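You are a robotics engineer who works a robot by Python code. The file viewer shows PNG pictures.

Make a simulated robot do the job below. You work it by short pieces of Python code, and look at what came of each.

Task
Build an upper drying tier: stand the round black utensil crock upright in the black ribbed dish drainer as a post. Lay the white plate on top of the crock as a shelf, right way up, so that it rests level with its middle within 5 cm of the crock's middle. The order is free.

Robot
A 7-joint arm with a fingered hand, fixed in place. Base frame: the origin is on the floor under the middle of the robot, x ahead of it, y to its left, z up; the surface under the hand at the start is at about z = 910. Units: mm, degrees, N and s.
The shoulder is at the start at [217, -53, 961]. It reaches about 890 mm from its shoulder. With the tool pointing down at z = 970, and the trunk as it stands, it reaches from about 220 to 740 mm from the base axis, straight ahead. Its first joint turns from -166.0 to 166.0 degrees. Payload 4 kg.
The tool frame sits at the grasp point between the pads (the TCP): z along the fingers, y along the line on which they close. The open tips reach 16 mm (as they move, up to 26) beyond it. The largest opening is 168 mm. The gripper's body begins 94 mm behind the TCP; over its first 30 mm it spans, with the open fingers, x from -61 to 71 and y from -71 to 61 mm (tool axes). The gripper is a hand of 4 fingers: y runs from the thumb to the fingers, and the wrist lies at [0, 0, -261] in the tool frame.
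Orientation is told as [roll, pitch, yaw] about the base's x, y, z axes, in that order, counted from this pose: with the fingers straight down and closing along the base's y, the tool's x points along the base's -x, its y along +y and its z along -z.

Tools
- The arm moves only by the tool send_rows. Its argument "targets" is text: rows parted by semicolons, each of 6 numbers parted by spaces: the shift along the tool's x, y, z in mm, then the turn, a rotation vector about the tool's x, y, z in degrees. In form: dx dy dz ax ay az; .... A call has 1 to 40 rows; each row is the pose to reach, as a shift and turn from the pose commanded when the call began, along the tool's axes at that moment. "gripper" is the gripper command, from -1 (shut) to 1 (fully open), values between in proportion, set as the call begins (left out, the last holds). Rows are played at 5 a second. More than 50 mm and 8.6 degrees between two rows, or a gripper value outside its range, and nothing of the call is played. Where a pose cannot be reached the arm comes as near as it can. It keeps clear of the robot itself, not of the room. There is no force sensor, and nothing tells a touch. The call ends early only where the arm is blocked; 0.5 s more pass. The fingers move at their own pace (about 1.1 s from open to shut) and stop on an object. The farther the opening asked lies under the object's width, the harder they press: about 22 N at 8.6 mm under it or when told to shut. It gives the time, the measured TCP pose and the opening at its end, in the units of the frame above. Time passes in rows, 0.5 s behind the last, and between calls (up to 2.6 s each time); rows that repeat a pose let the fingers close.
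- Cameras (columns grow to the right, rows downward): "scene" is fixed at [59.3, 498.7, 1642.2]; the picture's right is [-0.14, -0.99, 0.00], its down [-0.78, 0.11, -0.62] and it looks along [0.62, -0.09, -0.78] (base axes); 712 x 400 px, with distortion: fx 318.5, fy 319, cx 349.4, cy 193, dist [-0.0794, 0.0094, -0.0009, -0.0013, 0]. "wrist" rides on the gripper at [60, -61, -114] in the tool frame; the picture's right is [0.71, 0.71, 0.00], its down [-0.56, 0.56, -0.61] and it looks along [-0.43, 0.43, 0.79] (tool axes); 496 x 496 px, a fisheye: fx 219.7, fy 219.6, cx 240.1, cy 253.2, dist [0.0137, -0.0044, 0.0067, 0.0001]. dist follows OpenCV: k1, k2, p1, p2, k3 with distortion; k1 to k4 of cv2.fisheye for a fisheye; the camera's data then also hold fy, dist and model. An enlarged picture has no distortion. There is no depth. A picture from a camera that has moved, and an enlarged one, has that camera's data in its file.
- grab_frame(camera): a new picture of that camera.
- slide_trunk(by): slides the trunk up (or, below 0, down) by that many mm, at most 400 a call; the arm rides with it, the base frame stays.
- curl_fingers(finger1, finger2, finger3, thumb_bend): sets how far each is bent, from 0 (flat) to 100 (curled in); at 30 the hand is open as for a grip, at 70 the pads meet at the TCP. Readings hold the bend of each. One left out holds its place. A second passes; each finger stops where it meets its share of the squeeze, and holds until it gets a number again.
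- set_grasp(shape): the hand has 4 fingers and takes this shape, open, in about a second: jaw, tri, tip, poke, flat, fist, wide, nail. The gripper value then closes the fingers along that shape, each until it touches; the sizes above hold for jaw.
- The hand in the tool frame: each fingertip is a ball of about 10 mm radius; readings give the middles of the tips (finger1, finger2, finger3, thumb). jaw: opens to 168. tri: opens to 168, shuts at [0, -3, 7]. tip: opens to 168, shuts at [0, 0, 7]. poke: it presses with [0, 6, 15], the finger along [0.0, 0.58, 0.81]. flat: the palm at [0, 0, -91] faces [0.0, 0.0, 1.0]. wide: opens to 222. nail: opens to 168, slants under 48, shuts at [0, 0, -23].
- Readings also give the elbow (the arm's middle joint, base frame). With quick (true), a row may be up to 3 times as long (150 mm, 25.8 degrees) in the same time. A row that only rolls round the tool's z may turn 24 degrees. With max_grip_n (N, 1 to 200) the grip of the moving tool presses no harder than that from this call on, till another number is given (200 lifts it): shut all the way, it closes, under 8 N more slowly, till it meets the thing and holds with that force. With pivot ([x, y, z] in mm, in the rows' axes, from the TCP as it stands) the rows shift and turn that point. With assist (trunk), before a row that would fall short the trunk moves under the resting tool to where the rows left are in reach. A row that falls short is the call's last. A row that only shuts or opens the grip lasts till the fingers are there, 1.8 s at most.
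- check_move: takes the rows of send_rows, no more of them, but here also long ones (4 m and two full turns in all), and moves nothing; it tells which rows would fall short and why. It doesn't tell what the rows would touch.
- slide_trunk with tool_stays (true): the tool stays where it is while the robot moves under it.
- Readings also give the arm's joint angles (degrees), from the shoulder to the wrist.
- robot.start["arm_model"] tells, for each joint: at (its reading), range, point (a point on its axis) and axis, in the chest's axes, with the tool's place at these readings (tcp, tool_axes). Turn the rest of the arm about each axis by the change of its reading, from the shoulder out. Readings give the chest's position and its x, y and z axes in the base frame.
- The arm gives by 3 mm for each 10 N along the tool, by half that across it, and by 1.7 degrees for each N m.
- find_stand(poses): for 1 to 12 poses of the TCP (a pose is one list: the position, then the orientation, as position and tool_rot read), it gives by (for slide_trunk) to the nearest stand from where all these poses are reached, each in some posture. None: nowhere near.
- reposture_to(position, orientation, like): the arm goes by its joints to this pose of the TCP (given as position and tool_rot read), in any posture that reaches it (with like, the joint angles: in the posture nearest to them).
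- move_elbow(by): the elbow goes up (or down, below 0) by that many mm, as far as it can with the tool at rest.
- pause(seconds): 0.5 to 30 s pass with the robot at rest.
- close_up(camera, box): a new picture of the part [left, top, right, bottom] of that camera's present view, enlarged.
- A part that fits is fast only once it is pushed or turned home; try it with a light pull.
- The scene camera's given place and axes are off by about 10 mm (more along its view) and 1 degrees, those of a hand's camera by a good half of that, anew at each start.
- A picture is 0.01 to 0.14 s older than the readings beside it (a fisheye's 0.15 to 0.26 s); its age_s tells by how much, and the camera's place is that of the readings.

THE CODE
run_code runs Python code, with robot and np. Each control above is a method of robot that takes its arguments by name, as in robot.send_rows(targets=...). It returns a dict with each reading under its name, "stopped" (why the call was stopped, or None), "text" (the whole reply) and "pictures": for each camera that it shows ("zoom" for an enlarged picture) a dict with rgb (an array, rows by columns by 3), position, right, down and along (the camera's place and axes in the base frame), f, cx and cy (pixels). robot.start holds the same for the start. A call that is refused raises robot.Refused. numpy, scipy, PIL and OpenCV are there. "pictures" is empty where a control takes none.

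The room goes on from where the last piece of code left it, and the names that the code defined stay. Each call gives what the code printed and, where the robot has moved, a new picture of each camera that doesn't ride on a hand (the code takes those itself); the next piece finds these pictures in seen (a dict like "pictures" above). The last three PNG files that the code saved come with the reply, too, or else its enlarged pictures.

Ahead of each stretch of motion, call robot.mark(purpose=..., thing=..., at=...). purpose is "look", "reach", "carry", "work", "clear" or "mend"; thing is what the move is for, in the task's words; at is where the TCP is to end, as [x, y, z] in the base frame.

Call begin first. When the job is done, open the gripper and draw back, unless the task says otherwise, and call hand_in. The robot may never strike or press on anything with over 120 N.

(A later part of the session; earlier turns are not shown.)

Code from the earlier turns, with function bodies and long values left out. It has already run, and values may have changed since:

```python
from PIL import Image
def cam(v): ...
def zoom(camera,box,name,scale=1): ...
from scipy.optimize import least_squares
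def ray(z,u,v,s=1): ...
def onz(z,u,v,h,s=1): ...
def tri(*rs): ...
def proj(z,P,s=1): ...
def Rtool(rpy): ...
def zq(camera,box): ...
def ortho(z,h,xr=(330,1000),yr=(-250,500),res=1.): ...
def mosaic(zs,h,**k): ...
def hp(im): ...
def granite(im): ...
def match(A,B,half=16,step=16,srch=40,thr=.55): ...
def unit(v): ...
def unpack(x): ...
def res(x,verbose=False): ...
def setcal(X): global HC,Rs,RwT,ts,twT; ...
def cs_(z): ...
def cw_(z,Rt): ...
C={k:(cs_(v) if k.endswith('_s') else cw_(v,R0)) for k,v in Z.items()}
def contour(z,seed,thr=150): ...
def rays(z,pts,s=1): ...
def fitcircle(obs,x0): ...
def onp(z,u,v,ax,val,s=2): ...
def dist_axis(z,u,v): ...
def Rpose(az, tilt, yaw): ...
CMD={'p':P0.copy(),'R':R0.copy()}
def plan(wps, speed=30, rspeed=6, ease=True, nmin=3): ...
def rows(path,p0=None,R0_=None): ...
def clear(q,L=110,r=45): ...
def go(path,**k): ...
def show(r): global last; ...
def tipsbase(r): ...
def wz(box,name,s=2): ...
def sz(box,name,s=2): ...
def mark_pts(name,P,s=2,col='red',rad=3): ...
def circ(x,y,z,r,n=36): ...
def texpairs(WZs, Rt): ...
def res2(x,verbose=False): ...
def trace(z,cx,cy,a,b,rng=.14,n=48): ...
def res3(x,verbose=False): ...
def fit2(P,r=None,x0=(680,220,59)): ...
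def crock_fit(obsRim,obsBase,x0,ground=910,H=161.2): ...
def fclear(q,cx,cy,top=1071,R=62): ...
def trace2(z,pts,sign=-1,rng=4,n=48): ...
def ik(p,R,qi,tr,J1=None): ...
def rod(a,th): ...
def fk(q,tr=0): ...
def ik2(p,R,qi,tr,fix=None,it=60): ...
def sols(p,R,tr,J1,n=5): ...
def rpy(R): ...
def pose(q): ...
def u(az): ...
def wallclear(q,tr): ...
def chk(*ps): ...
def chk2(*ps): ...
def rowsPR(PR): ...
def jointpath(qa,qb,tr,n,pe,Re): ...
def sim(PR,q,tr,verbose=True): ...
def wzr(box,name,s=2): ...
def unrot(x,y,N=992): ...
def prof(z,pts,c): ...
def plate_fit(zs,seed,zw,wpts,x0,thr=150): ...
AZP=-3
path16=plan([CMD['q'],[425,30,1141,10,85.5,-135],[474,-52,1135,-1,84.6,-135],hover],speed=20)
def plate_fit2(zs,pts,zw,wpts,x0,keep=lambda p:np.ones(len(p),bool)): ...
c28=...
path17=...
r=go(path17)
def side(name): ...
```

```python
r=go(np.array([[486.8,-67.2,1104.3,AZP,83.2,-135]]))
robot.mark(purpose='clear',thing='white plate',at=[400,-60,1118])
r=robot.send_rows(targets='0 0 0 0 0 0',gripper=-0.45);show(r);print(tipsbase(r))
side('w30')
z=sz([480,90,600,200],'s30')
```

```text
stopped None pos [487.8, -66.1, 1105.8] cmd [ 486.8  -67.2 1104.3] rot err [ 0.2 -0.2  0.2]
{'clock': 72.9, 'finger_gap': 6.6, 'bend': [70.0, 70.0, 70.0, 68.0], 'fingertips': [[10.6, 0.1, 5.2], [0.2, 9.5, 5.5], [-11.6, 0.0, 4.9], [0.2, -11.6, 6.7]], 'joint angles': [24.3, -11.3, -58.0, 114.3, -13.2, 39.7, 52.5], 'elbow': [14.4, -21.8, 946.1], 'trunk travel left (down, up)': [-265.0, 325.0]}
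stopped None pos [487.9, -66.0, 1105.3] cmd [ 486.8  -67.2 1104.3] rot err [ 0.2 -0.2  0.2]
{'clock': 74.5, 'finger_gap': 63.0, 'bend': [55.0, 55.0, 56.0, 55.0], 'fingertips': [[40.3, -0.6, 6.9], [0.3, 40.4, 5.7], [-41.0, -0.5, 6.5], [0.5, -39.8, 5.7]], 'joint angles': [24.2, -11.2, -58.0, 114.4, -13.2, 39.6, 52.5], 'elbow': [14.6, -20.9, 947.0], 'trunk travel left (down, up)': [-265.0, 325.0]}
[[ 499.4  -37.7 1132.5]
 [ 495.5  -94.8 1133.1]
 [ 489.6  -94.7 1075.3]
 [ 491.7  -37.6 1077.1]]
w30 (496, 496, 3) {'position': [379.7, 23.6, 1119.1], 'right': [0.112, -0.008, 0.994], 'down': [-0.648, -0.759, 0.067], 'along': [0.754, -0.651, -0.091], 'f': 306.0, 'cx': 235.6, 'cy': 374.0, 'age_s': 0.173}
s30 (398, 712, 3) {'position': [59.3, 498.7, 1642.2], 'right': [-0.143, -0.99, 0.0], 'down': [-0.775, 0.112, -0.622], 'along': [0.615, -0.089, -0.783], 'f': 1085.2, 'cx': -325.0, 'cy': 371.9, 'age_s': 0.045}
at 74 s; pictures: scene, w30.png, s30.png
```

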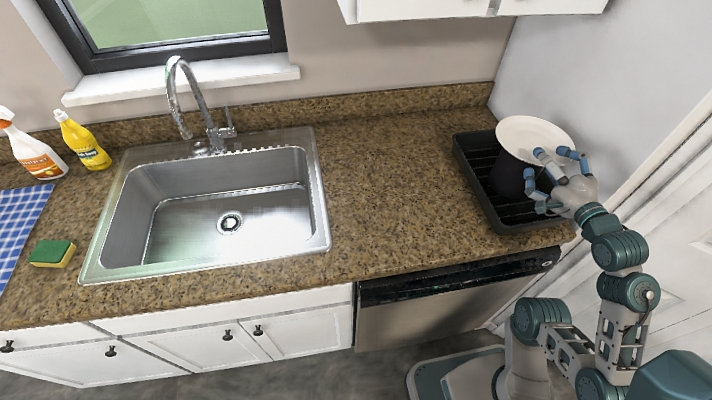

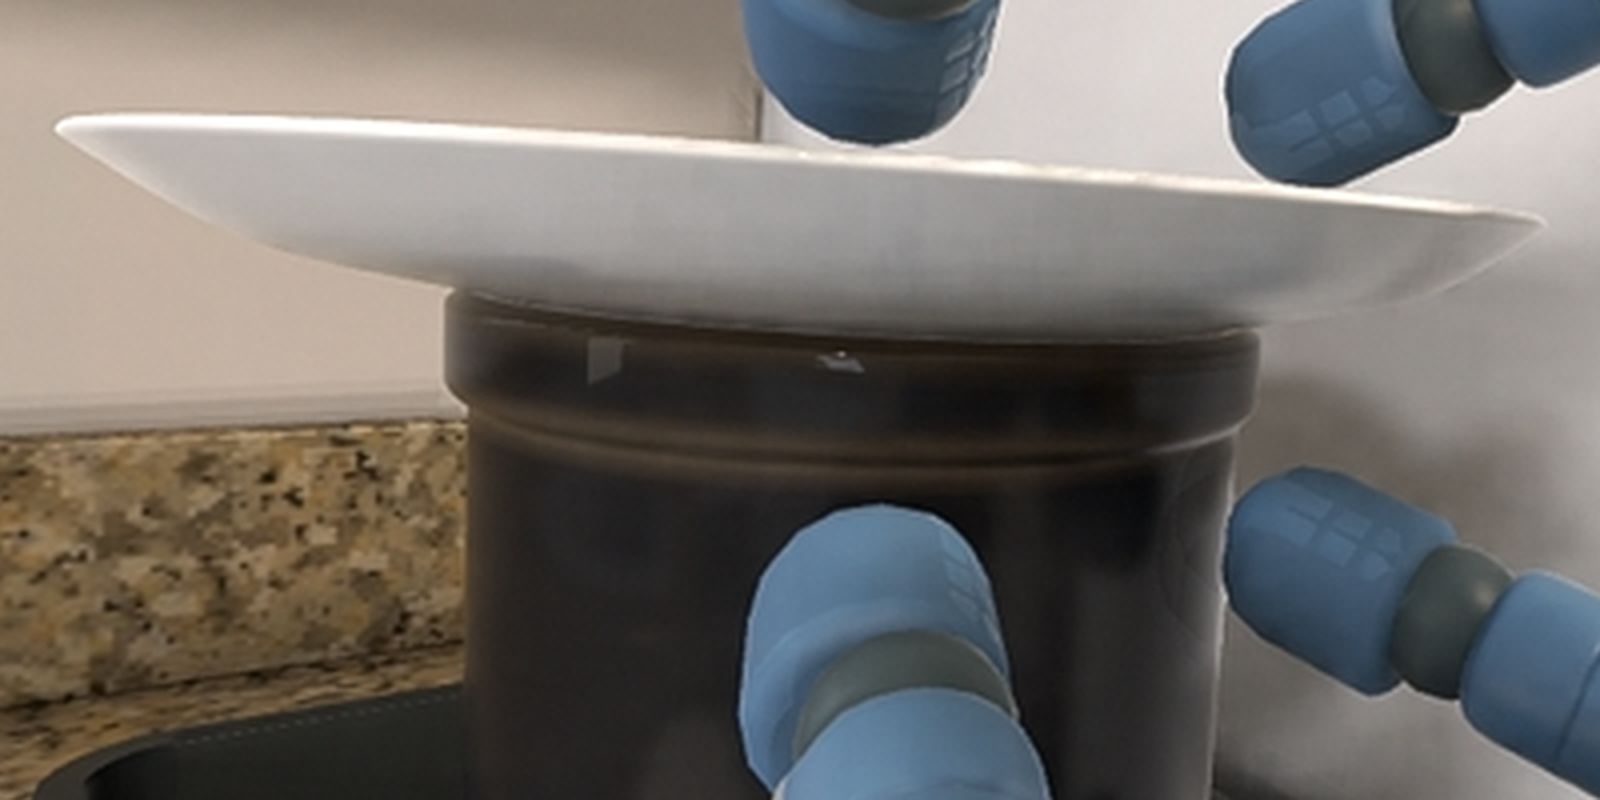

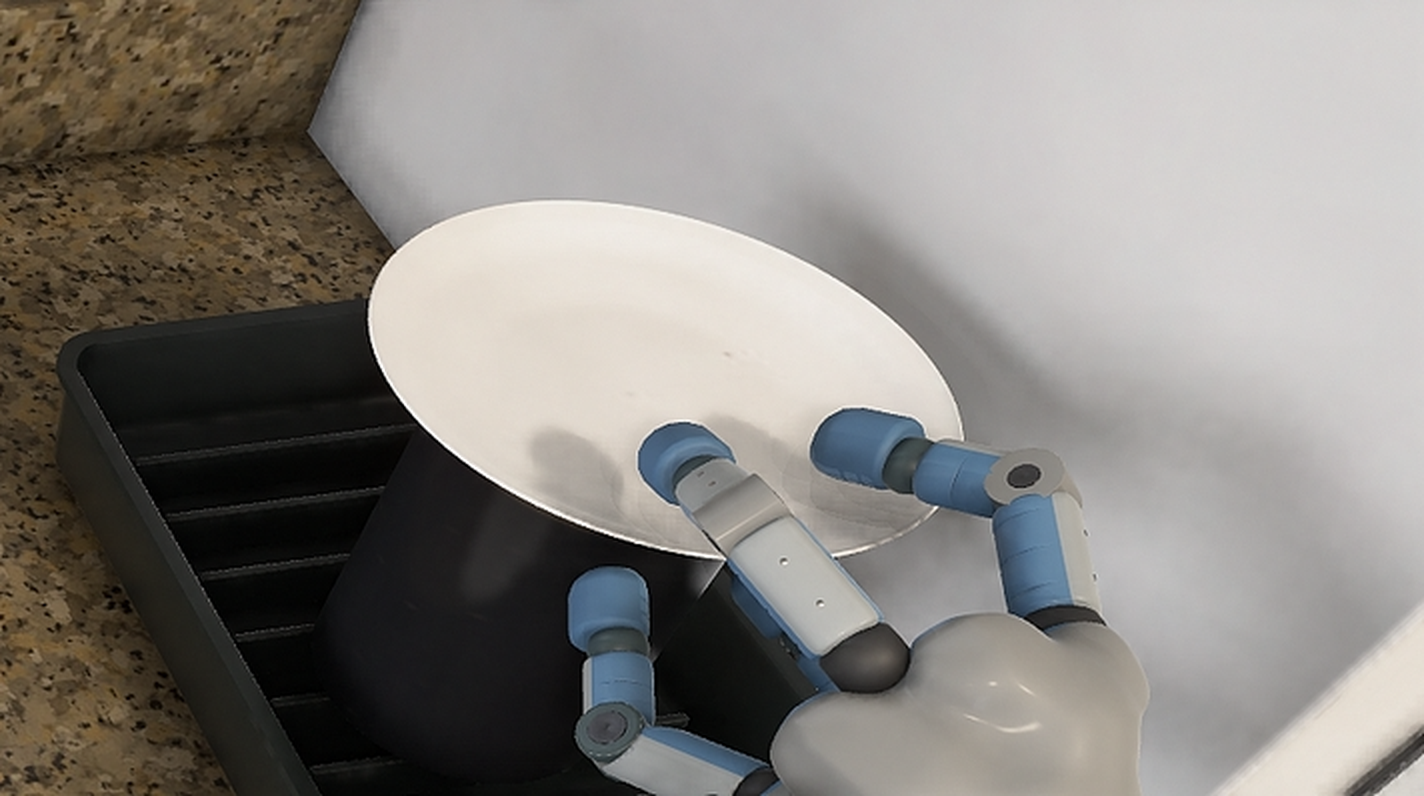

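```python
path18=plan([CMD['q'],[455,-65,1115,AZP,83.2,-135],[375,-55,1135,AZP,83.2,-135]],speed=24)
t=robot.check_move(targets=rows(path18))['text'];print(t);assert t.startswith('every row')
robot.mark(purpose='clear',thing='white plate',at=[375,-55,1135])
r=go(path18,gripper=1);print(tipsbase(r))
z=wzr([150,120,330,320],'w31')
z=sz([450,100,600,240],'s31')
```

```text
every row is in reach
fingertips at the last pose, as now bent (base frame): [[387.0, -27.0, 1164.0], [383.0, -84.0, 1163.0], [377.0, -83.0, 1107.0], [380.0, -27.0, 1107.0]]
stopped None pos [376.5, -55.6, 1135.9] cmd [ 375.  -55. 1135.] rot err [ 0.2 -0.2  0.2]
{'clock': 76.4, 'finger_gap': 219.2, 'bend': [9.0, 7.0, 9.0, 4.0], 'fingertips': [[120.8, 0.0, -10.2], [0.1, 122.7, -11.6], [-119.8, 0.3, -10.6], [0.3, -119.6, -10.1]], 'joint angles': [26.6, -17.6, -67.4, 102.3, -12.9, 61.2, 55.8], 'elbow': [-18.5, -39.6, 913.2], 'trunk travel left (down, up)': [-265.0, 325.0]}
[[ 380.4   29.5 1222.2]
 [ 370.8 -142.4 1223.2]
 [ 352.1 -139.2 1052.9]
 [ 360.8   30.3 1053.6]]
w31 (496, 496, 3) {'position': [266.8, 35.8, 1149.3], 'right': [0.116, -0.008, 0.993], 'down': [-0.647, -0.759, 0.069], 'along': [0.754, -0.651, -0.094], 'f': 463.6, 'cx': 248.2, 'cy': 341.6, 'age_s': 0.187}
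s31 (398, 712, 3) {'position': [59.3, 498.7, 1642.2], 'right': [-0.143, -0.99, 0.0], 'down': [-0.775, 0.112, -0.622], 'along': [0.615, -0.089, -0.783], 'f': 854.2, 'cx': -137.8, 'cy': 263.8, 'age_s': 0.059}
at 76 s; pictures: scene, w31.png, s31.png
```

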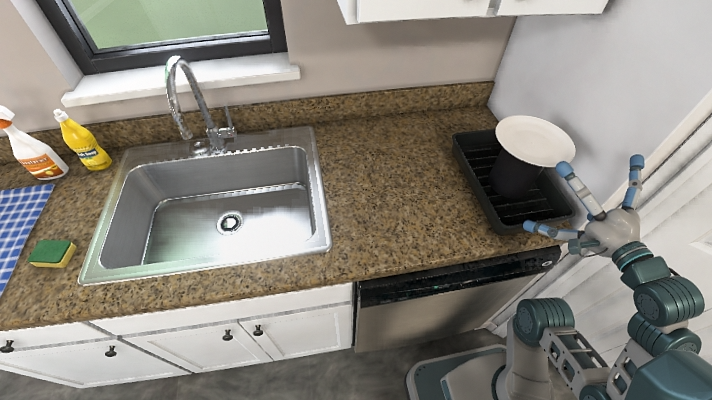

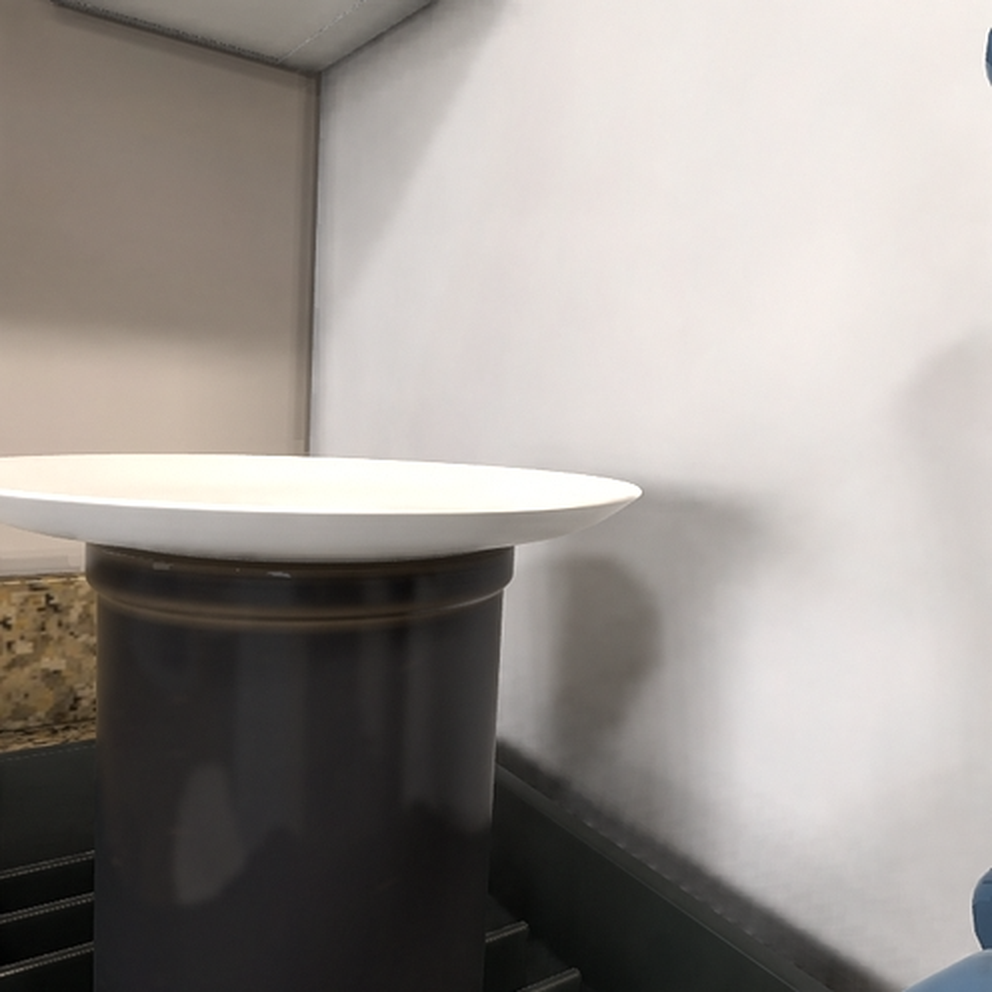

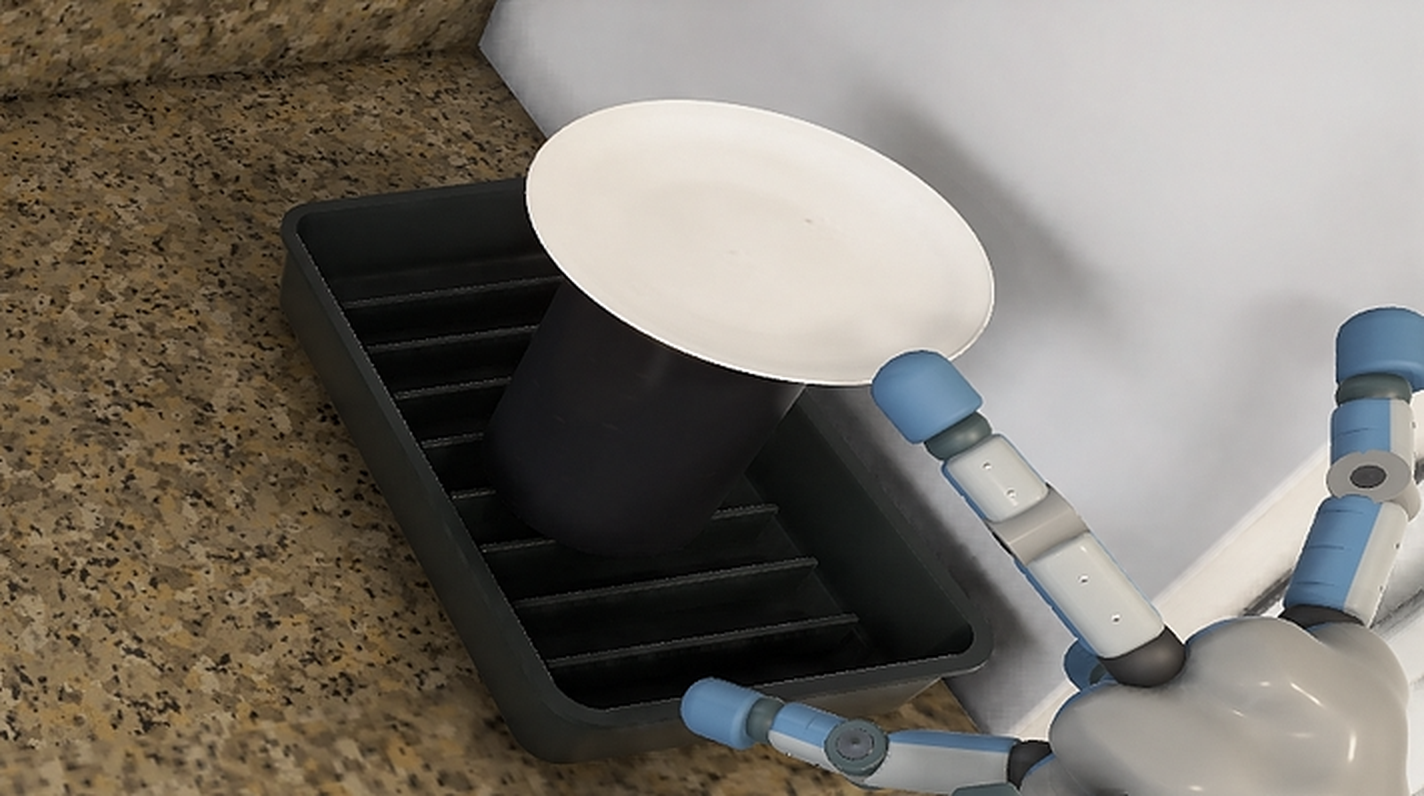

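```python
cF,nF=plate_fit2(C['s31'],[(526,195),(570,122),(690,99),(830,127),(940,196),(995,285),(830,384),(700,357),(580,290)],C['w31'],[(20,494),(150,506),(300,513),(450,514),(580,507),(640,492)],[560,-71,1119,0,0],keep=lambda p:~((p[:,0]>865)&(p[:,0]<965)&(p[:,1]>340)))
print('offset from crock',np.hypot(cF[0]-564.3,cF[1]+71.5))
z=wz([150,90,330,320],'w32');mark_pts('w32',circ(564.3,-71.5,1101.7,59.4,48),rad=2);mark_pts('w32',circ(*cF,99.3,48),col='lime',rad=2);Image.open('w32.png').rotate(90,expand=True).save('w32.png')
now=robot.grab_frame(camera='scene')['pictures']['scene']['rgb'];was=robot.start['pictures']['scene']['rgb']
d=np.clip(abs(now.astype(int)-was.astype(int))*3,0,255).astype(np.uint8)
Image.fromarray(np.vstack([now,d])).resize((1068,1200)).save('diff.png')
```

```text
centre [ 558.7  -71.8 1118.7] normal [0.024, 0.005, 1.0] tilt 1.4 dir 13 res 0.12754041547456532
offset from crock 5.61330389807464
w32 (496, 496, 3) {'position': [266.8, 35.8, 1149.3], 'right': [0.116, -0.008, 0.993], 'down': [-0.647, -0.759, 0.069], 'along': [0.754, -0.651, -0.094], 'f': 378.5, 'cx': 248.0, 'cy': 369.9, 'age_s': 0.187}
at 76 s; pictures: w32.png, diff.png
```

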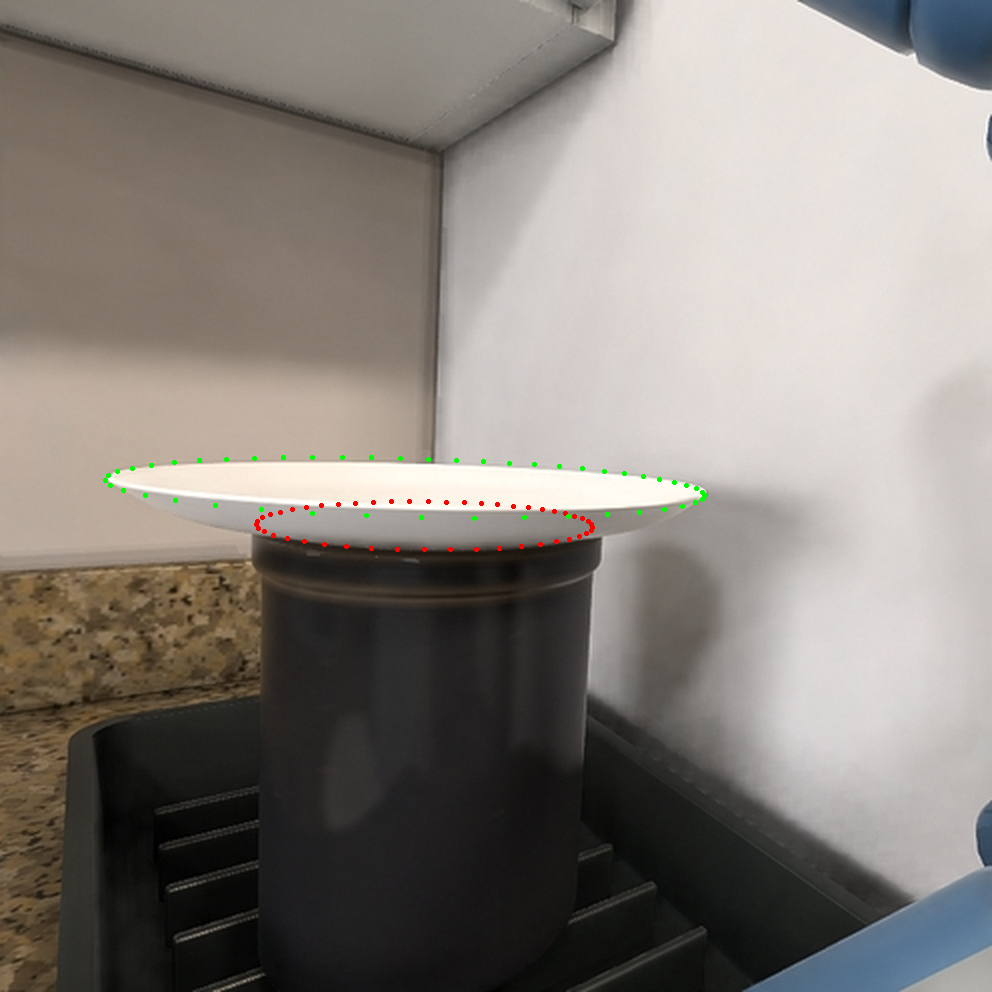

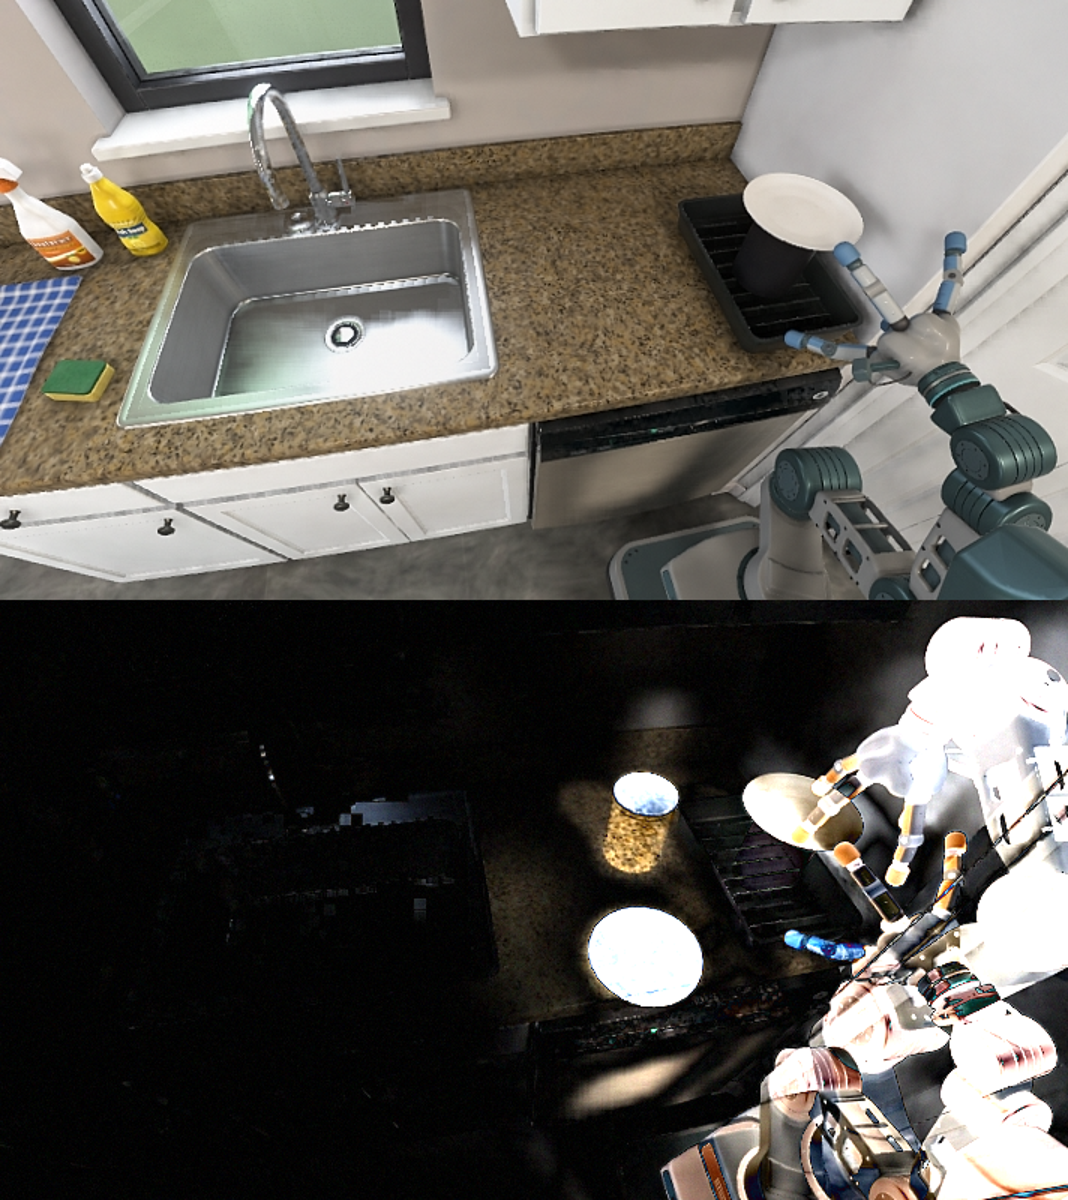

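```python
zw=C['w32']
wp=[(107,479),(150,467),(220,463),(320,461),(430,463),(540,469),(640,479),(706,494),(660,504),(560,510),(440,507),(320,501),(200,493),(140,487)]
zs=C['s31'];t=trace2(zs,[(526,195),(570,122),(690,99),(830,127),(940,196),(995,285),(830,384),(700,357),(580,290)],n=60);t=t[~((t[:,0]>865)&(t[:,0]<965)&(t[:,1]>340))]
from scipy.spatial import cKDTree
def fitF(use_s=1,use_w=1):
    W_=np.array([unrot(x,y) for x,y in wp],float)
    def f(x):
        c=x[:3];n=unit(np.array([x[3],x[4],1.]));e1=unit(np.cross(n,[0,1,0]));e2=np.cross(n,e1);tt=np.linspace(0,2*np.pi,6000)
        Q=c+99.3*(np.cos(tt)[:,None]*e1+np.sin(tt)[:,None]*e2)
        a=cKDTree(proj(zs,Q+x[5:8],2)).query(t)[0]*use_s/2;b=cKDTree(proj(zw,Q,2)).query(W_)[0]*use_w
        return np.r_[a,b,x[5:8]/2,(c-cF)/20]
    s=least_squares(f,[*cF,.04,0,0,0,0],x_scale=[1,1,1,.01,.01,1,1,1],diff_step=1e-4,method='trf');x=s.x
    print(x[:3],'tilt %.1f dir %.0f'%(np.degrees(np.arctan(np.hypot(x[3],x[4]))),np.degrees(np.arctan2(x[4],x[3]))),'rms',np.sqrt(np.mean(s.fun**2)))
fitF();fitF(0,1)
z=wz([200,120,290,270],'w33');Image.open('w33.png').rotate(90,expand=True).save('w33.png')
```

```text
[ 557.4  -72.  1118.8] tilt 1.5 dir -15 rms 0.7822900139342351
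[ 557.5  -71.6 1118.6] tilt 1.6 dir -25 rms 0.4362440040948652
w33 (496, 496, 3) {'position': [266.8, 35.8, 1149.3], 'right': [0.116, -0.008, 0.993], 'down': [-0.647, -0.759, 0.069], 'along': [0.754, -0.651, -0.094], 'f': 635.0, 'cx': 231.0, 'cy': 446.4, 'age_s': 0.187}
at 76 s; pictures: w33.png
```

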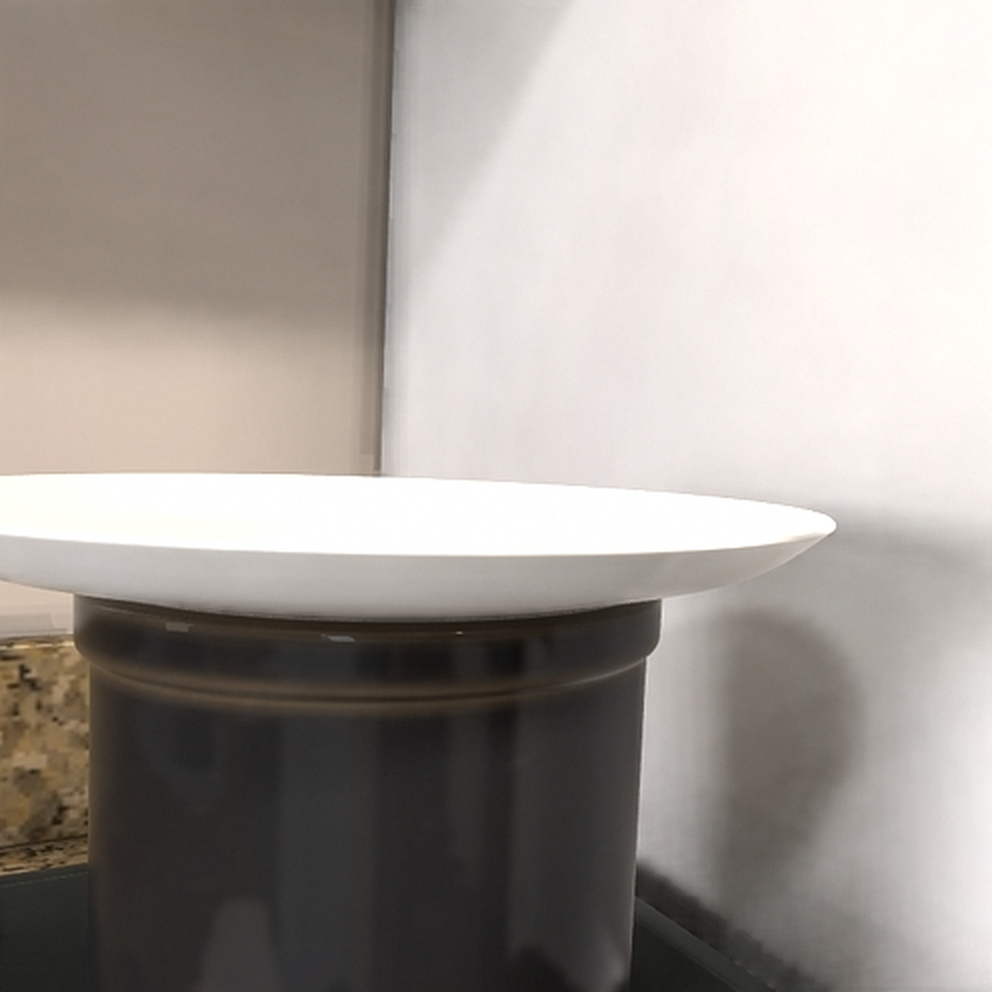

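Request:
hand_in()

```text
Handed in.
```

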